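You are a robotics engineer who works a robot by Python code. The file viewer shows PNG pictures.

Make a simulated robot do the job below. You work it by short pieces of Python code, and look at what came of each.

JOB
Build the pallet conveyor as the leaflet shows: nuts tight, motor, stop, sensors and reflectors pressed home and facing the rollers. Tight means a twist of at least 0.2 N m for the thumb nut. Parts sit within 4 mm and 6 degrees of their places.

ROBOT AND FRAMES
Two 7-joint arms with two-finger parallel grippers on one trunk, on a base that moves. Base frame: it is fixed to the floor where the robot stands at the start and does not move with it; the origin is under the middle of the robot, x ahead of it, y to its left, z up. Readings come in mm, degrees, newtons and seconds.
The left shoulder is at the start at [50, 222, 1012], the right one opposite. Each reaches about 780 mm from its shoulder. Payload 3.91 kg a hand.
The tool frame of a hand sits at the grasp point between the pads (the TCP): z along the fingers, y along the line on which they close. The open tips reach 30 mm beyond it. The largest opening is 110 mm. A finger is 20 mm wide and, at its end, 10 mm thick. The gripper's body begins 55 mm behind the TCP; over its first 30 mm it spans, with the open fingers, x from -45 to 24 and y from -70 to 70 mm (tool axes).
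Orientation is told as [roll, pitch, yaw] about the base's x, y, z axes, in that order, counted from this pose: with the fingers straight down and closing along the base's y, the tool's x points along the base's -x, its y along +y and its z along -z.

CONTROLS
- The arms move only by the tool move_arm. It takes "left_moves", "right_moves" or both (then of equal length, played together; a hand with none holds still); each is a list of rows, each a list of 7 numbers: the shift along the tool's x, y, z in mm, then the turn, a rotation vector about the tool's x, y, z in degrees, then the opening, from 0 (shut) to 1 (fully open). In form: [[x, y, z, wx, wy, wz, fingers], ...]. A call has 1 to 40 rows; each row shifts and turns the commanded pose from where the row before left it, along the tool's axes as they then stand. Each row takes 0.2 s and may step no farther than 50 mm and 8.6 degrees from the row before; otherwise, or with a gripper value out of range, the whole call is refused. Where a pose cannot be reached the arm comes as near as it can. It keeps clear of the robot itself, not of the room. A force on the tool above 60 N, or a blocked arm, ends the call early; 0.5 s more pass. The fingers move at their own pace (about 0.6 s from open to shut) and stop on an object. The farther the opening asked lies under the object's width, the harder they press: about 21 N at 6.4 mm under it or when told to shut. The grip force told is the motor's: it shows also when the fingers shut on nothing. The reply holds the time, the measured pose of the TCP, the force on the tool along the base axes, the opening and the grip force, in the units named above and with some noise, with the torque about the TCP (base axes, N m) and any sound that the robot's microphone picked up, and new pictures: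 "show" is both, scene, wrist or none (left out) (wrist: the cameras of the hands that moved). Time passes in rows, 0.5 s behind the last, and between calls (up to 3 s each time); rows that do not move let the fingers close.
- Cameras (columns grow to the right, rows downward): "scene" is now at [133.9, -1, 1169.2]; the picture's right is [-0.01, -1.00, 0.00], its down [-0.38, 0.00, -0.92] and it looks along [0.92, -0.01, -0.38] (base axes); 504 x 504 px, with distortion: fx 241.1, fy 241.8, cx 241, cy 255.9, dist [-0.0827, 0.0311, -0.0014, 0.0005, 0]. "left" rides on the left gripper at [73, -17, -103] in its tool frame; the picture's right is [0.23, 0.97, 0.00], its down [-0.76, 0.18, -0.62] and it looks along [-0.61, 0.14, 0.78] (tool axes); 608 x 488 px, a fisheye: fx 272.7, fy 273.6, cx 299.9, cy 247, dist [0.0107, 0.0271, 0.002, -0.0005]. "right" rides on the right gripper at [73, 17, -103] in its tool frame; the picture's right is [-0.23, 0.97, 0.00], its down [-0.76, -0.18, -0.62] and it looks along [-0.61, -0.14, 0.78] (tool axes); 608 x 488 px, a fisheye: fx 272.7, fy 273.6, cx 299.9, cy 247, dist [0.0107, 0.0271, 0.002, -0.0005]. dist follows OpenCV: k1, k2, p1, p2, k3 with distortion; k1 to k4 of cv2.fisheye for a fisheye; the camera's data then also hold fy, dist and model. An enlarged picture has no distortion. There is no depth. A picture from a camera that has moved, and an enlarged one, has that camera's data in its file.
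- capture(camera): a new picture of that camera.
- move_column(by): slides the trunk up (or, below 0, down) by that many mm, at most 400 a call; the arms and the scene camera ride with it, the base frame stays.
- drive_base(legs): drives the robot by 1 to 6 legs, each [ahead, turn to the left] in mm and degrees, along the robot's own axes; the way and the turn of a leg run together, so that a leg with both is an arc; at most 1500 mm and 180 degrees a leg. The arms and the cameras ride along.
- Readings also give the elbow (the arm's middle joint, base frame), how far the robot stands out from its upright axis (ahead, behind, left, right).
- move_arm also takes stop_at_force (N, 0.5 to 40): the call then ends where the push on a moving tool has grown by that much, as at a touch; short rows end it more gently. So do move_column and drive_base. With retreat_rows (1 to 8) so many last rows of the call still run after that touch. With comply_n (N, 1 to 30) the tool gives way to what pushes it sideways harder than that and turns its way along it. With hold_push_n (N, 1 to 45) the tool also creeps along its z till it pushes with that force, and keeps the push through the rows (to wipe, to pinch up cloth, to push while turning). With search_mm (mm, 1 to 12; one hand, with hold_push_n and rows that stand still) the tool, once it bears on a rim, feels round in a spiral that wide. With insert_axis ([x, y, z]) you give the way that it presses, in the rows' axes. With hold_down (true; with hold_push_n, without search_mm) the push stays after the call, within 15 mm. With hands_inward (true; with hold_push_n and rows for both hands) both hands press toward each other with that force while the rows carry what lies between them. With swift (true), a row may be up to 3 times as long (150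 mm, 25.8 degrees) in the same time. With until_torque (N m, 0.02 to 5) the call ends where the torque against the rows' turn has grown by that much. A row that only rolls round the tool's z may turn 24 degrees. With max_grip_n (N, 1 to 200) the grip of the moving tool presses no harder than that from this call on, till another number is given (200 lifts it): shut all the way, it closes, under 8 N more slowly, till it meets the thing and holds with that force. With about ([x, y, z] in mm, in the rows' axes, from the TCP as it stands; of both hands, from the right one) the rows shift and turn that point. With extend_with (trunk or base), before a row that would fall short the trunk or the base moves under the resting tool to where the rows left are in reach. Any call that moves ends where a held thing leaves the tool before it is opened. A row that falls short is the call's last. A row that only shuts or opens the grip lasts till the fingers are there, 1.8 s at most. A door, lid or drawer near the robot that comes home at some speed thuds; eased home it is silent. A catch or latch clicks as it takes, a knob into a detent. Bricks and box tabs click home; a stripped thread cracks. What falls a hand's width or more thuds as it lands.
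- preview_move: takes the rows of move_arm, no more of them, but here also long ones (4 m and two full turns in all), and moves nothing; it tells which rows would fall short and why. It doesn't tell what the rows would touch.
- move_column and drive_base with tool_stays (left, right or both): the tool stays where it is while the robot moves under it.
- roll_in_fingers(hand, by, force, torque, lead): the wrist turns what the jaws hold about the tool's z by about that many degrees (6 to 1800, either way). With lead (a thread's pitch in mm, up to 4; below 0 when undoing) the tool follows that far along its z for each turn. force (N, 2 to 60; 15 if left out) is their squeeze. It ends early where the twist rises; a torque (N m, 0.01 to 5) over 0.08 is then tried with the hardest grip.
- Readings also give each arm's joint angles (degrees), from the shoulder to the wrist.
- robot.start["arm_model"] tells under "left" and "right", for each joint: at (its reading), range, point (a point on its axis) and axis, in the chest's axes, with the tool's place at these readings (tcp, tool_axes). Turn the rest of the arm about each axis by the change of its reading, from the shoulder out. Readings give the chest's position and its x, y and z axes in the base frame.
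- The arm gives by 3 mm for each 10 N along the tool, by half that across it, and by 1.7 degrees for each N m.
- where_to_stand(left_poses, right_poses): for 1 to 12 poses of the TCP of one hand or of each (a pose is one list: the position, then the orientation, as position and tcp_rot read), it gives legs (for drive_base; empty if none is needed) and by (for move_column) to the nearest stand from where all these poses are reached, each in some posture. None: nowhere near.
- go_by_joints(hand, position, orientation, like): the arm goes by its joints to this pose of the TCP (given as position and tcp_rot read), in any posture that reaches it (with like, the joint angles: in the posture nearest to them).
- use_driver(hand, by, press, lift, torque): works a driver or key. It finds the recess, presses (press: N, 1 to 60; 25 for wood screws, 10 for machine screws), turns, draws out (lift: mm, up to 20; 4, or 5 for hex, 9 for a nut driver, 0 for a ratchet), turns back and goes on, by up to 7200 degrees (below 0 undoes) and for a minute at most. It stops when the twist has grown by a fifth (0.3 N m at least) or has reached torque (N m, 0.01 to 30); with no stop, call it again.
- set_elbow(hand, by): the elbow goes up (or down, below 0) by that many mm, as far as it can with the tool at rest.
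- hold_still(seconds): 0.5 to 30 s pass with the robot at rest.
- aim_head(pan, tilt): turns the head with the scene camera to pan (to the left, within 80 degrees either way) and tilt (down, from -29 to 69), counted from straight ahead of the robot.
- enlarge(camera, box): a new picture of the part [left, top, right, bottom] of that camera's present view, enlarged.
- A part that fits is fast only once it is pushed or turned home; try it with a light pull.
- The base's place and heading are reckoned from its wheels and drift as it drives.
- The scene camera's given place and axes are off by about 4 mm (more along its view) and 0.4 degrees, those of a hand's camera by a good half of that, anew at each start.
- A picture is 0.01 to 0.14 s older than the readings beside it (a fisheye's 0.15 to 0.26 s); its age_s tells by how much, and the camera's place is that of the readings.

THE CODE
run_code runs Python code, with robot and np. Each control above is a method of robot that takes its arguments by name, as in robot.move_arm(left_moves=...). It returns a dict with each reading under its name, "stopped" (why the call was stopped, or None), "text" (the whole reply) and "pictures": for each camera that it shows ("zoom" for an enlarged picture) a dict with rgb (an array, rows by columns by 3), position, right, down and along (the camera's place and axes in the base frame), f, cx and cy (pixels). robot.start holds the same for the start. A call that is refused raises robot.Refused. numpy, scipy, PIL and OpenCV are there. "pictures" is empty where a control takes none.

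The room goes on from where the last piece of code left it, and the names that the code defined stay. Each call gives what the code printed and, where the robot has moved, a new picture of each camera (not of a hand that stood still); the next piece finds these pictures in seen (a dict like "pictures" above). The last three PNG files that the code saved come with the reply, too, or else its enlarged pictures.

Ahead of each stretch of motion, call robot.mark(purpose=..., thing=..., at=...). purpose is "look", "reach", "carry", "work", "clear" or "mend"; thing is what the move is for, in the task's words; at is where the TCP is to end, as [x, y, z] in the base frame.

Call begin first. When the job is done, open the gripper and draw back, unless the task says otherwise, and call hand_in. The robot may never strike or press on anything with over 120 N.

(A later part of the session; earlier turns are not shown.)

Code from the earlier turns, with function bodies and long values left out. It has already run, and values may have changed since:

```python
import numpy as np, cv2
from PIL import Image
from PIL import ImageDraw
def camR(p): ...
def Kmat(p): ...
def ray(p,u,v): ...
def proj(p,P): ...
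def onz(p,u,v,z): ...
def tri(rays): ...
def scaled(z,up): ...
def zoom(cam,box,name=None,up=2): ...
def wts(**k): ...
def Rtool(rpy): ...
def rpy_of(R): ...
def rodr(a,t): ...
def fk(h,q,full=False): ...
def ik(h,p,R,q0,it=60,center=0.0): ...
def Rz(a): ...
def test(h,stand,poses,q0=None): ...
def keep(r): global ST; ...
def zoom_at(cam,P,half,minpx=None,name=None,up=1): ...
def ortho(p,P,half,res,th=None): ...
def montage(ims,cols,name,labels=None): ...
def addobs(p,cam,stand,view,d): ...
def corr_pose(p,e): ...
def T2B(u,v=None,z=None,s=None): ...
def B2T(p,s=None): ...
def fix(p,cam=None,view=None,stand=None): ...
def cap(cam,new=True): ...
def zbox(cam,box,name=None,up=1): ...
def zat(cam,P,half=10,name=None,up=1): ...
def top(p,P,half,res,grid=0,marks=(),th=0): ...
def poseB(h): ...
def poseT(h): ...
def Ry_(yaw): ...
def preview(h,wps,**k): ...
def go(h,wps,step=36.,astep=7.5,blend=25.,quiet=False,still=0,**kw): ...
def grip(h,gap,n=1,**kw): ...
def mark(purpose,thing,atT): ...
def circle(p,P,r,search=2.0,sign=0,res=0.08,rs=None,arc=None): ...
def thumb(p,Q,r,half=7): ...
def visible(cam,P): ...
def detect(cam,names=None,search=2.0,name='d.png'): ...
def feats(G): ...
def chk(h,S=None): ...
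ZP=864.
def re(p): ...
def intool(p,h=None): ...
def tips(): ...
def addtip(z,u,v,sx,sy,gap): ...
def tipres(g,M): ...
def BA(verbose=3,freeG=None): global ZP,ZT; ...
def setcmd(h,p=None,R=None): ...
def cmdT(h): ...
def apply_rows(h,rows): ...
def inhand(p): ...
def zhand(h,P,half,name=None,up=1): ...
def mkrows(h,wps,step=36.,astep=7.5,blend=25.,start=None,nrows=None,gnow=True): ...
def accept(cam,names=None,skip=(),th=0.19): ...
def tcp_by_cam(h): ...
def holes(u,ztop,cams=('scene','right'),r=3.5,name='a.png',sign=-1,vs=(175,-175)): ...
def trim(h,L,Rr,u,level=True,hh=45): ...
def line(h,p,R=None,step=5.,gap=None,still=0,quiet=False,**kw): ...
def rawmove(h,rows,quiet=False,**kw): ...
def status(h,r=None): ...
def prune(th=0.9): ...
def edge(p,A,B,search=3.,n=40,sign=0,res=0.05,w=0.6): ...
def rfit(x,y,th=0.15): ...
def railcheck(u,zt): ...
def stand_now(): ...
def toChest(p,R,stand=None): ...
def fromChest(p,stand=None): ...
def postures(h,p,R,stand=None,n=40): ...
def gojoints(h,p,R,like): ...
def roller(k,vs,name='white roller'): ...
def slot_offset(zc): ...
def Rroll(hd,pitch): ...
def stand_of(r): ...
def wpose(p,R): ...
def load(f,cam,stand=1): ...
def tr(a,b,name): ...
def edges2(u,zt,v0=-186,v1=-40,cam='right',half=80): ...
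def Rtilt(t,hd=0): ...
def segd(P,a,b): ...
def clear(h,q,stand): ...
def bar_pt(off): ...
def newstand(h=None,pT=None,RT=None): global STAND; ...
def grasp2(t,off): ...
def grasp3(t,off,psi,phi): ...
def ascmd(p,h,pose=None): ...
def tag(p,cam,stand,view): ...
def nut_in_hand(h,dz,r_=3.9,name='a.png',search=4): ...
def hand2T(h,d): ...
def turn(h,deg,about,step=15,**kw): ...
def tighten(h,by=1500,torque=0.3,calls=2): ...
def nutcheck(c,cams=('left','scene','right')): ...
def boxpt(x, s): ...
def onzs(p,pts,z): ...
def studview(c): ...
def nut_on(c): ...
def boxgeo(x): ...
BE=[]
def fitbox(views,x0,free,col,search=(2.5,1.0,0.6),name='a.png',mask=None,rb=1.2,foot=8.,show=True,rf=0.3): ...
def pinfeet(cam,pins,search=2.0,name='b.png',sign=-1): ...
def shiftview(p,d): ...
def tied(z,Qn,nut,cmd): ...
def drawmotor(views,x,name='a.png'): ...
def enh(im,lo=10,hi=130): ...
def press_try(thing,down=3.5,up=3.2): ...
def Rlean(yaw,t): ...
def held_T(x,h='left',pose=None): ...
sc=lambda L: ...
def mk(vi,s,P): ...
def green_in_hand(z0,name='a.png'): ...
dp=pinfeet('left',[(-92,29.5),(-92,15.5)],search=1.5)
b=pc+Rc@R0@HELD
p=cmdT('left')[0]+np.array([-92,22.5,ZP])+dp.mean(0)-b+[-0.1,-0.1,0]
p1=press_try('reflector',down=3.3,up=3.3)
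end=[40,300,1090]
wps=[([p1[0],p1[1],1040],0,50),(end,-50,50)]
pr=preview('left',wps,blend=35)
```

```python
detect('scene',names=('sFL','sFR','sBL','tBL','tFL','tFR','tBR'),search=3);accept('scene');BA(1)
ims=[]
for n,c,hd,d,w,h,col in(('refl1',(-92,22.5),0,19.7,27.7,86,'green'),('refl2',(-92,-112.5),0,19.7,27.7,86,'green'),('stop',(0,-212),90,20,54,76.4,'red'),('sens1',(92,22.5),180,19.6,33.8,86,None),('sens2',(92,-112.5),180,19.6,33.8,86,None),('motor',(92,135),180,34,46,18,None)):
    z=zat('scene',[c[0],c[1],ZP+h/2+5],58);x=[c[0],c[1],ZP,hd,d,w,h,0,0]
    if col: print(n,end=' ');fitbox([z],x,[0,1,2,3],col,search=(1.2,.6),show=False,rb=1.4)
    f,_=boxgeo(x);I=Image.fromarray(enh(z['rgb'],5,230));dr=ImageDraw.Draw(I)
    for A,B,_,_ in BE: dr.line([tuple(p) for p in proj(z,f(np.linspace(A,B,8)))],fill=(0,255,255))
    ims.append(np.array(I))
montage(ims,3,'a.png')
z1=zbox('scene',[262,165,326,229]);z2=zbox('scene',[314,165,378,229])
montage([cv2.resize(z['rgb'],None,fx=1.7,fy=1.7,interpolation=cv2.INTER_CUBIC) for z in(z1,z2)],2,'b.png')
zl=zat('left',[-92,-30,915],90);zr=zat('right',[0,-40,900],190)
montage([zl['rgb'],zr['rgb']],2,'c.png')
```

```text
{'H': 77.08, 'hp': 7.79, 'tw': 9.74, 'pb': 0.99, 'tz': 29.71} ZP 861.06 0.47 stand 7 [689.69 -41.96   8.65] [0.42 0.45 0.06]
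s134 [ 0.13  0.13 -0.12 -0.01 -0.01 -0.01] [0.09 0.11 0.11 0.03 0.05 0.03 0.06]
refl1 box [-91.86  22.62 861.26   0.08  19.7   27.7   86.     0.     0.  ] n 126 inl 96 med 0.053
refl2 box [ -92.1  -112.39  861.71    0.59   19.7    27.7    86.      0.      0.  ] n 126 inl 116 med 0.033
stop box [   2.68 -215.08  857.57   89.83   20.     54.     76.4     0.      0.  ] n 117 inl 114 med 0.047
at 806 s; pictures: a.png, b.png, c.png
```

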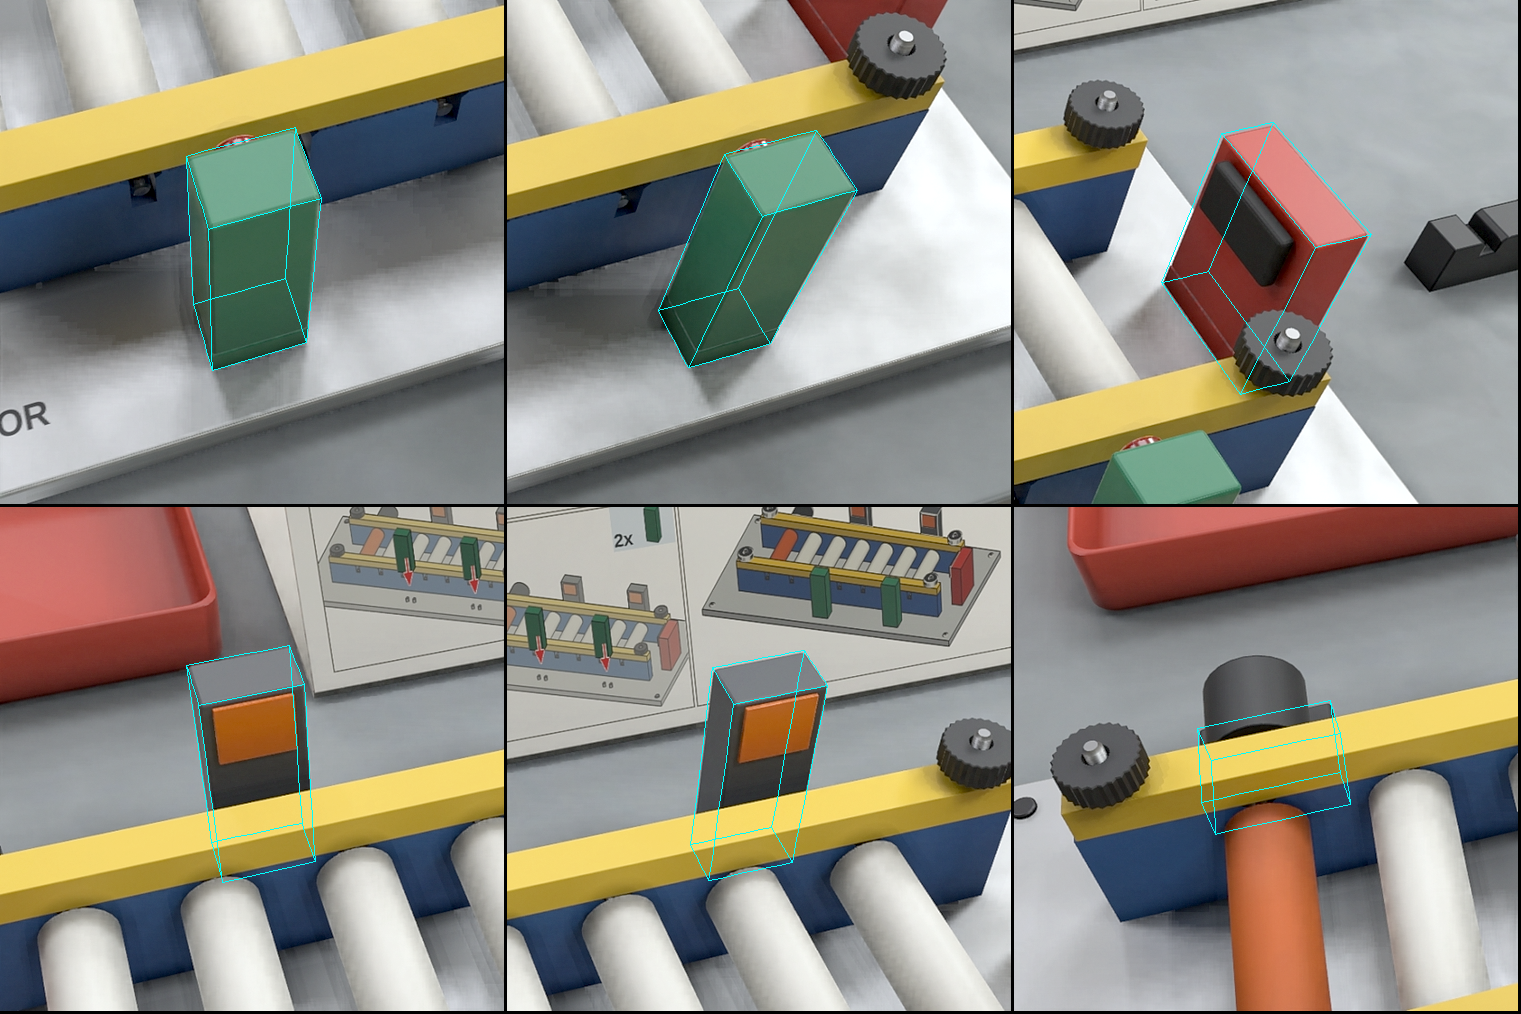

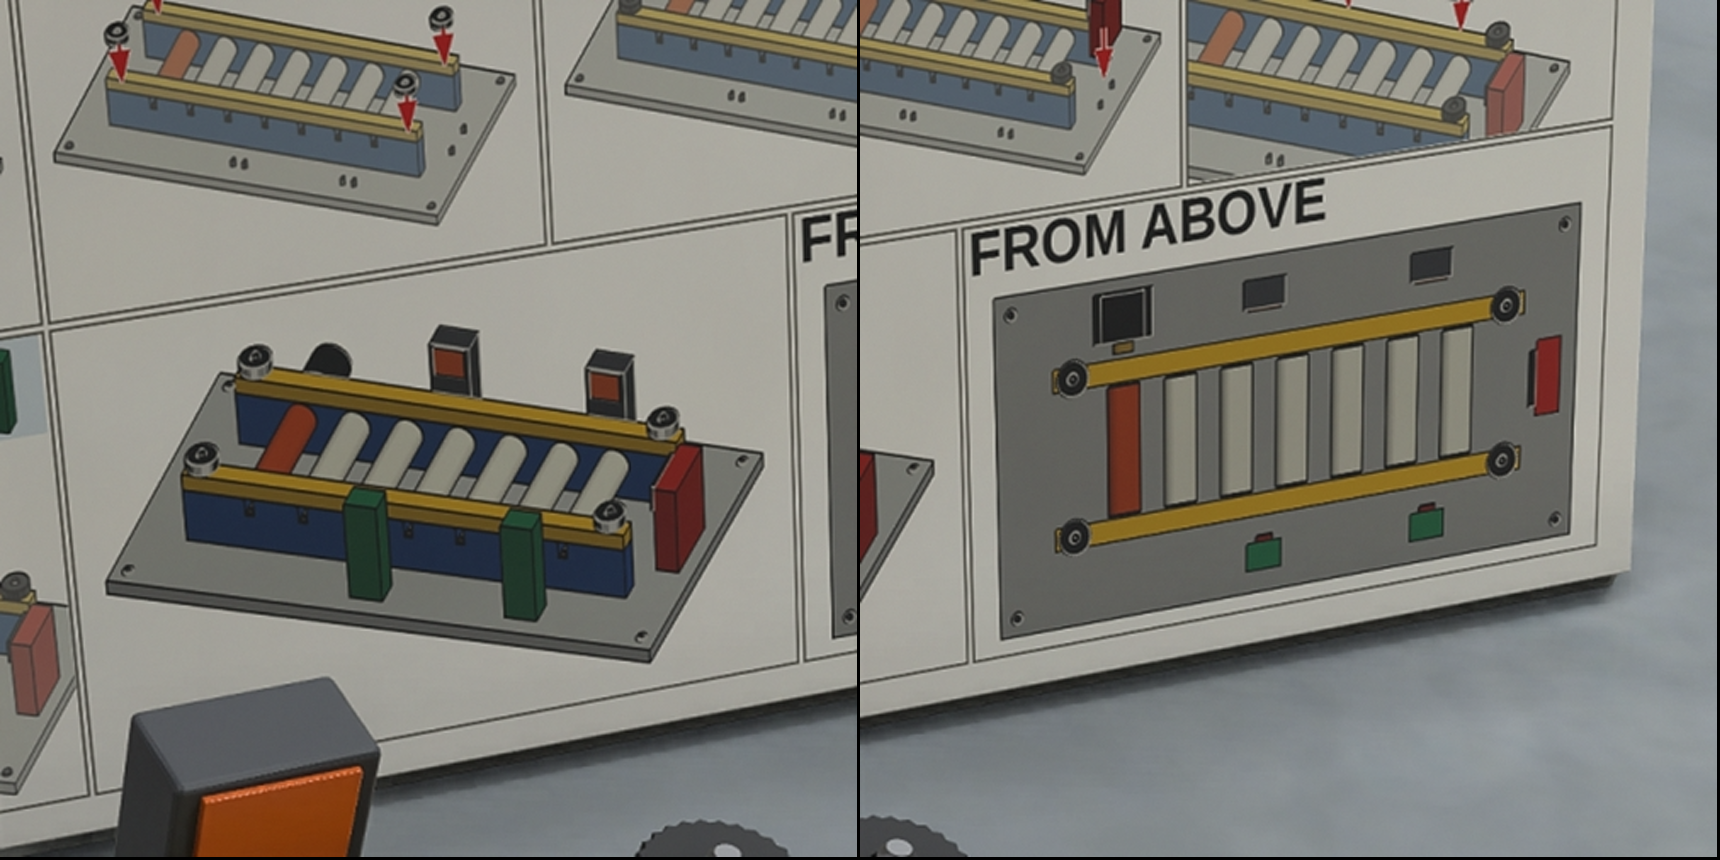

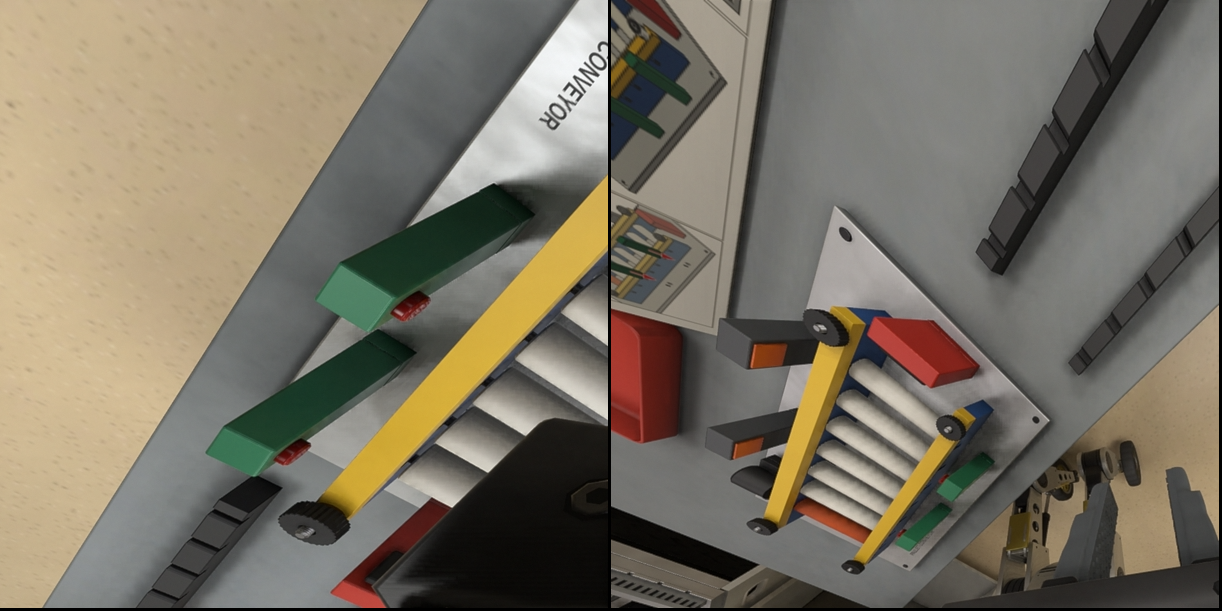

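Request:
hand_in()

```text
Handed in.
```

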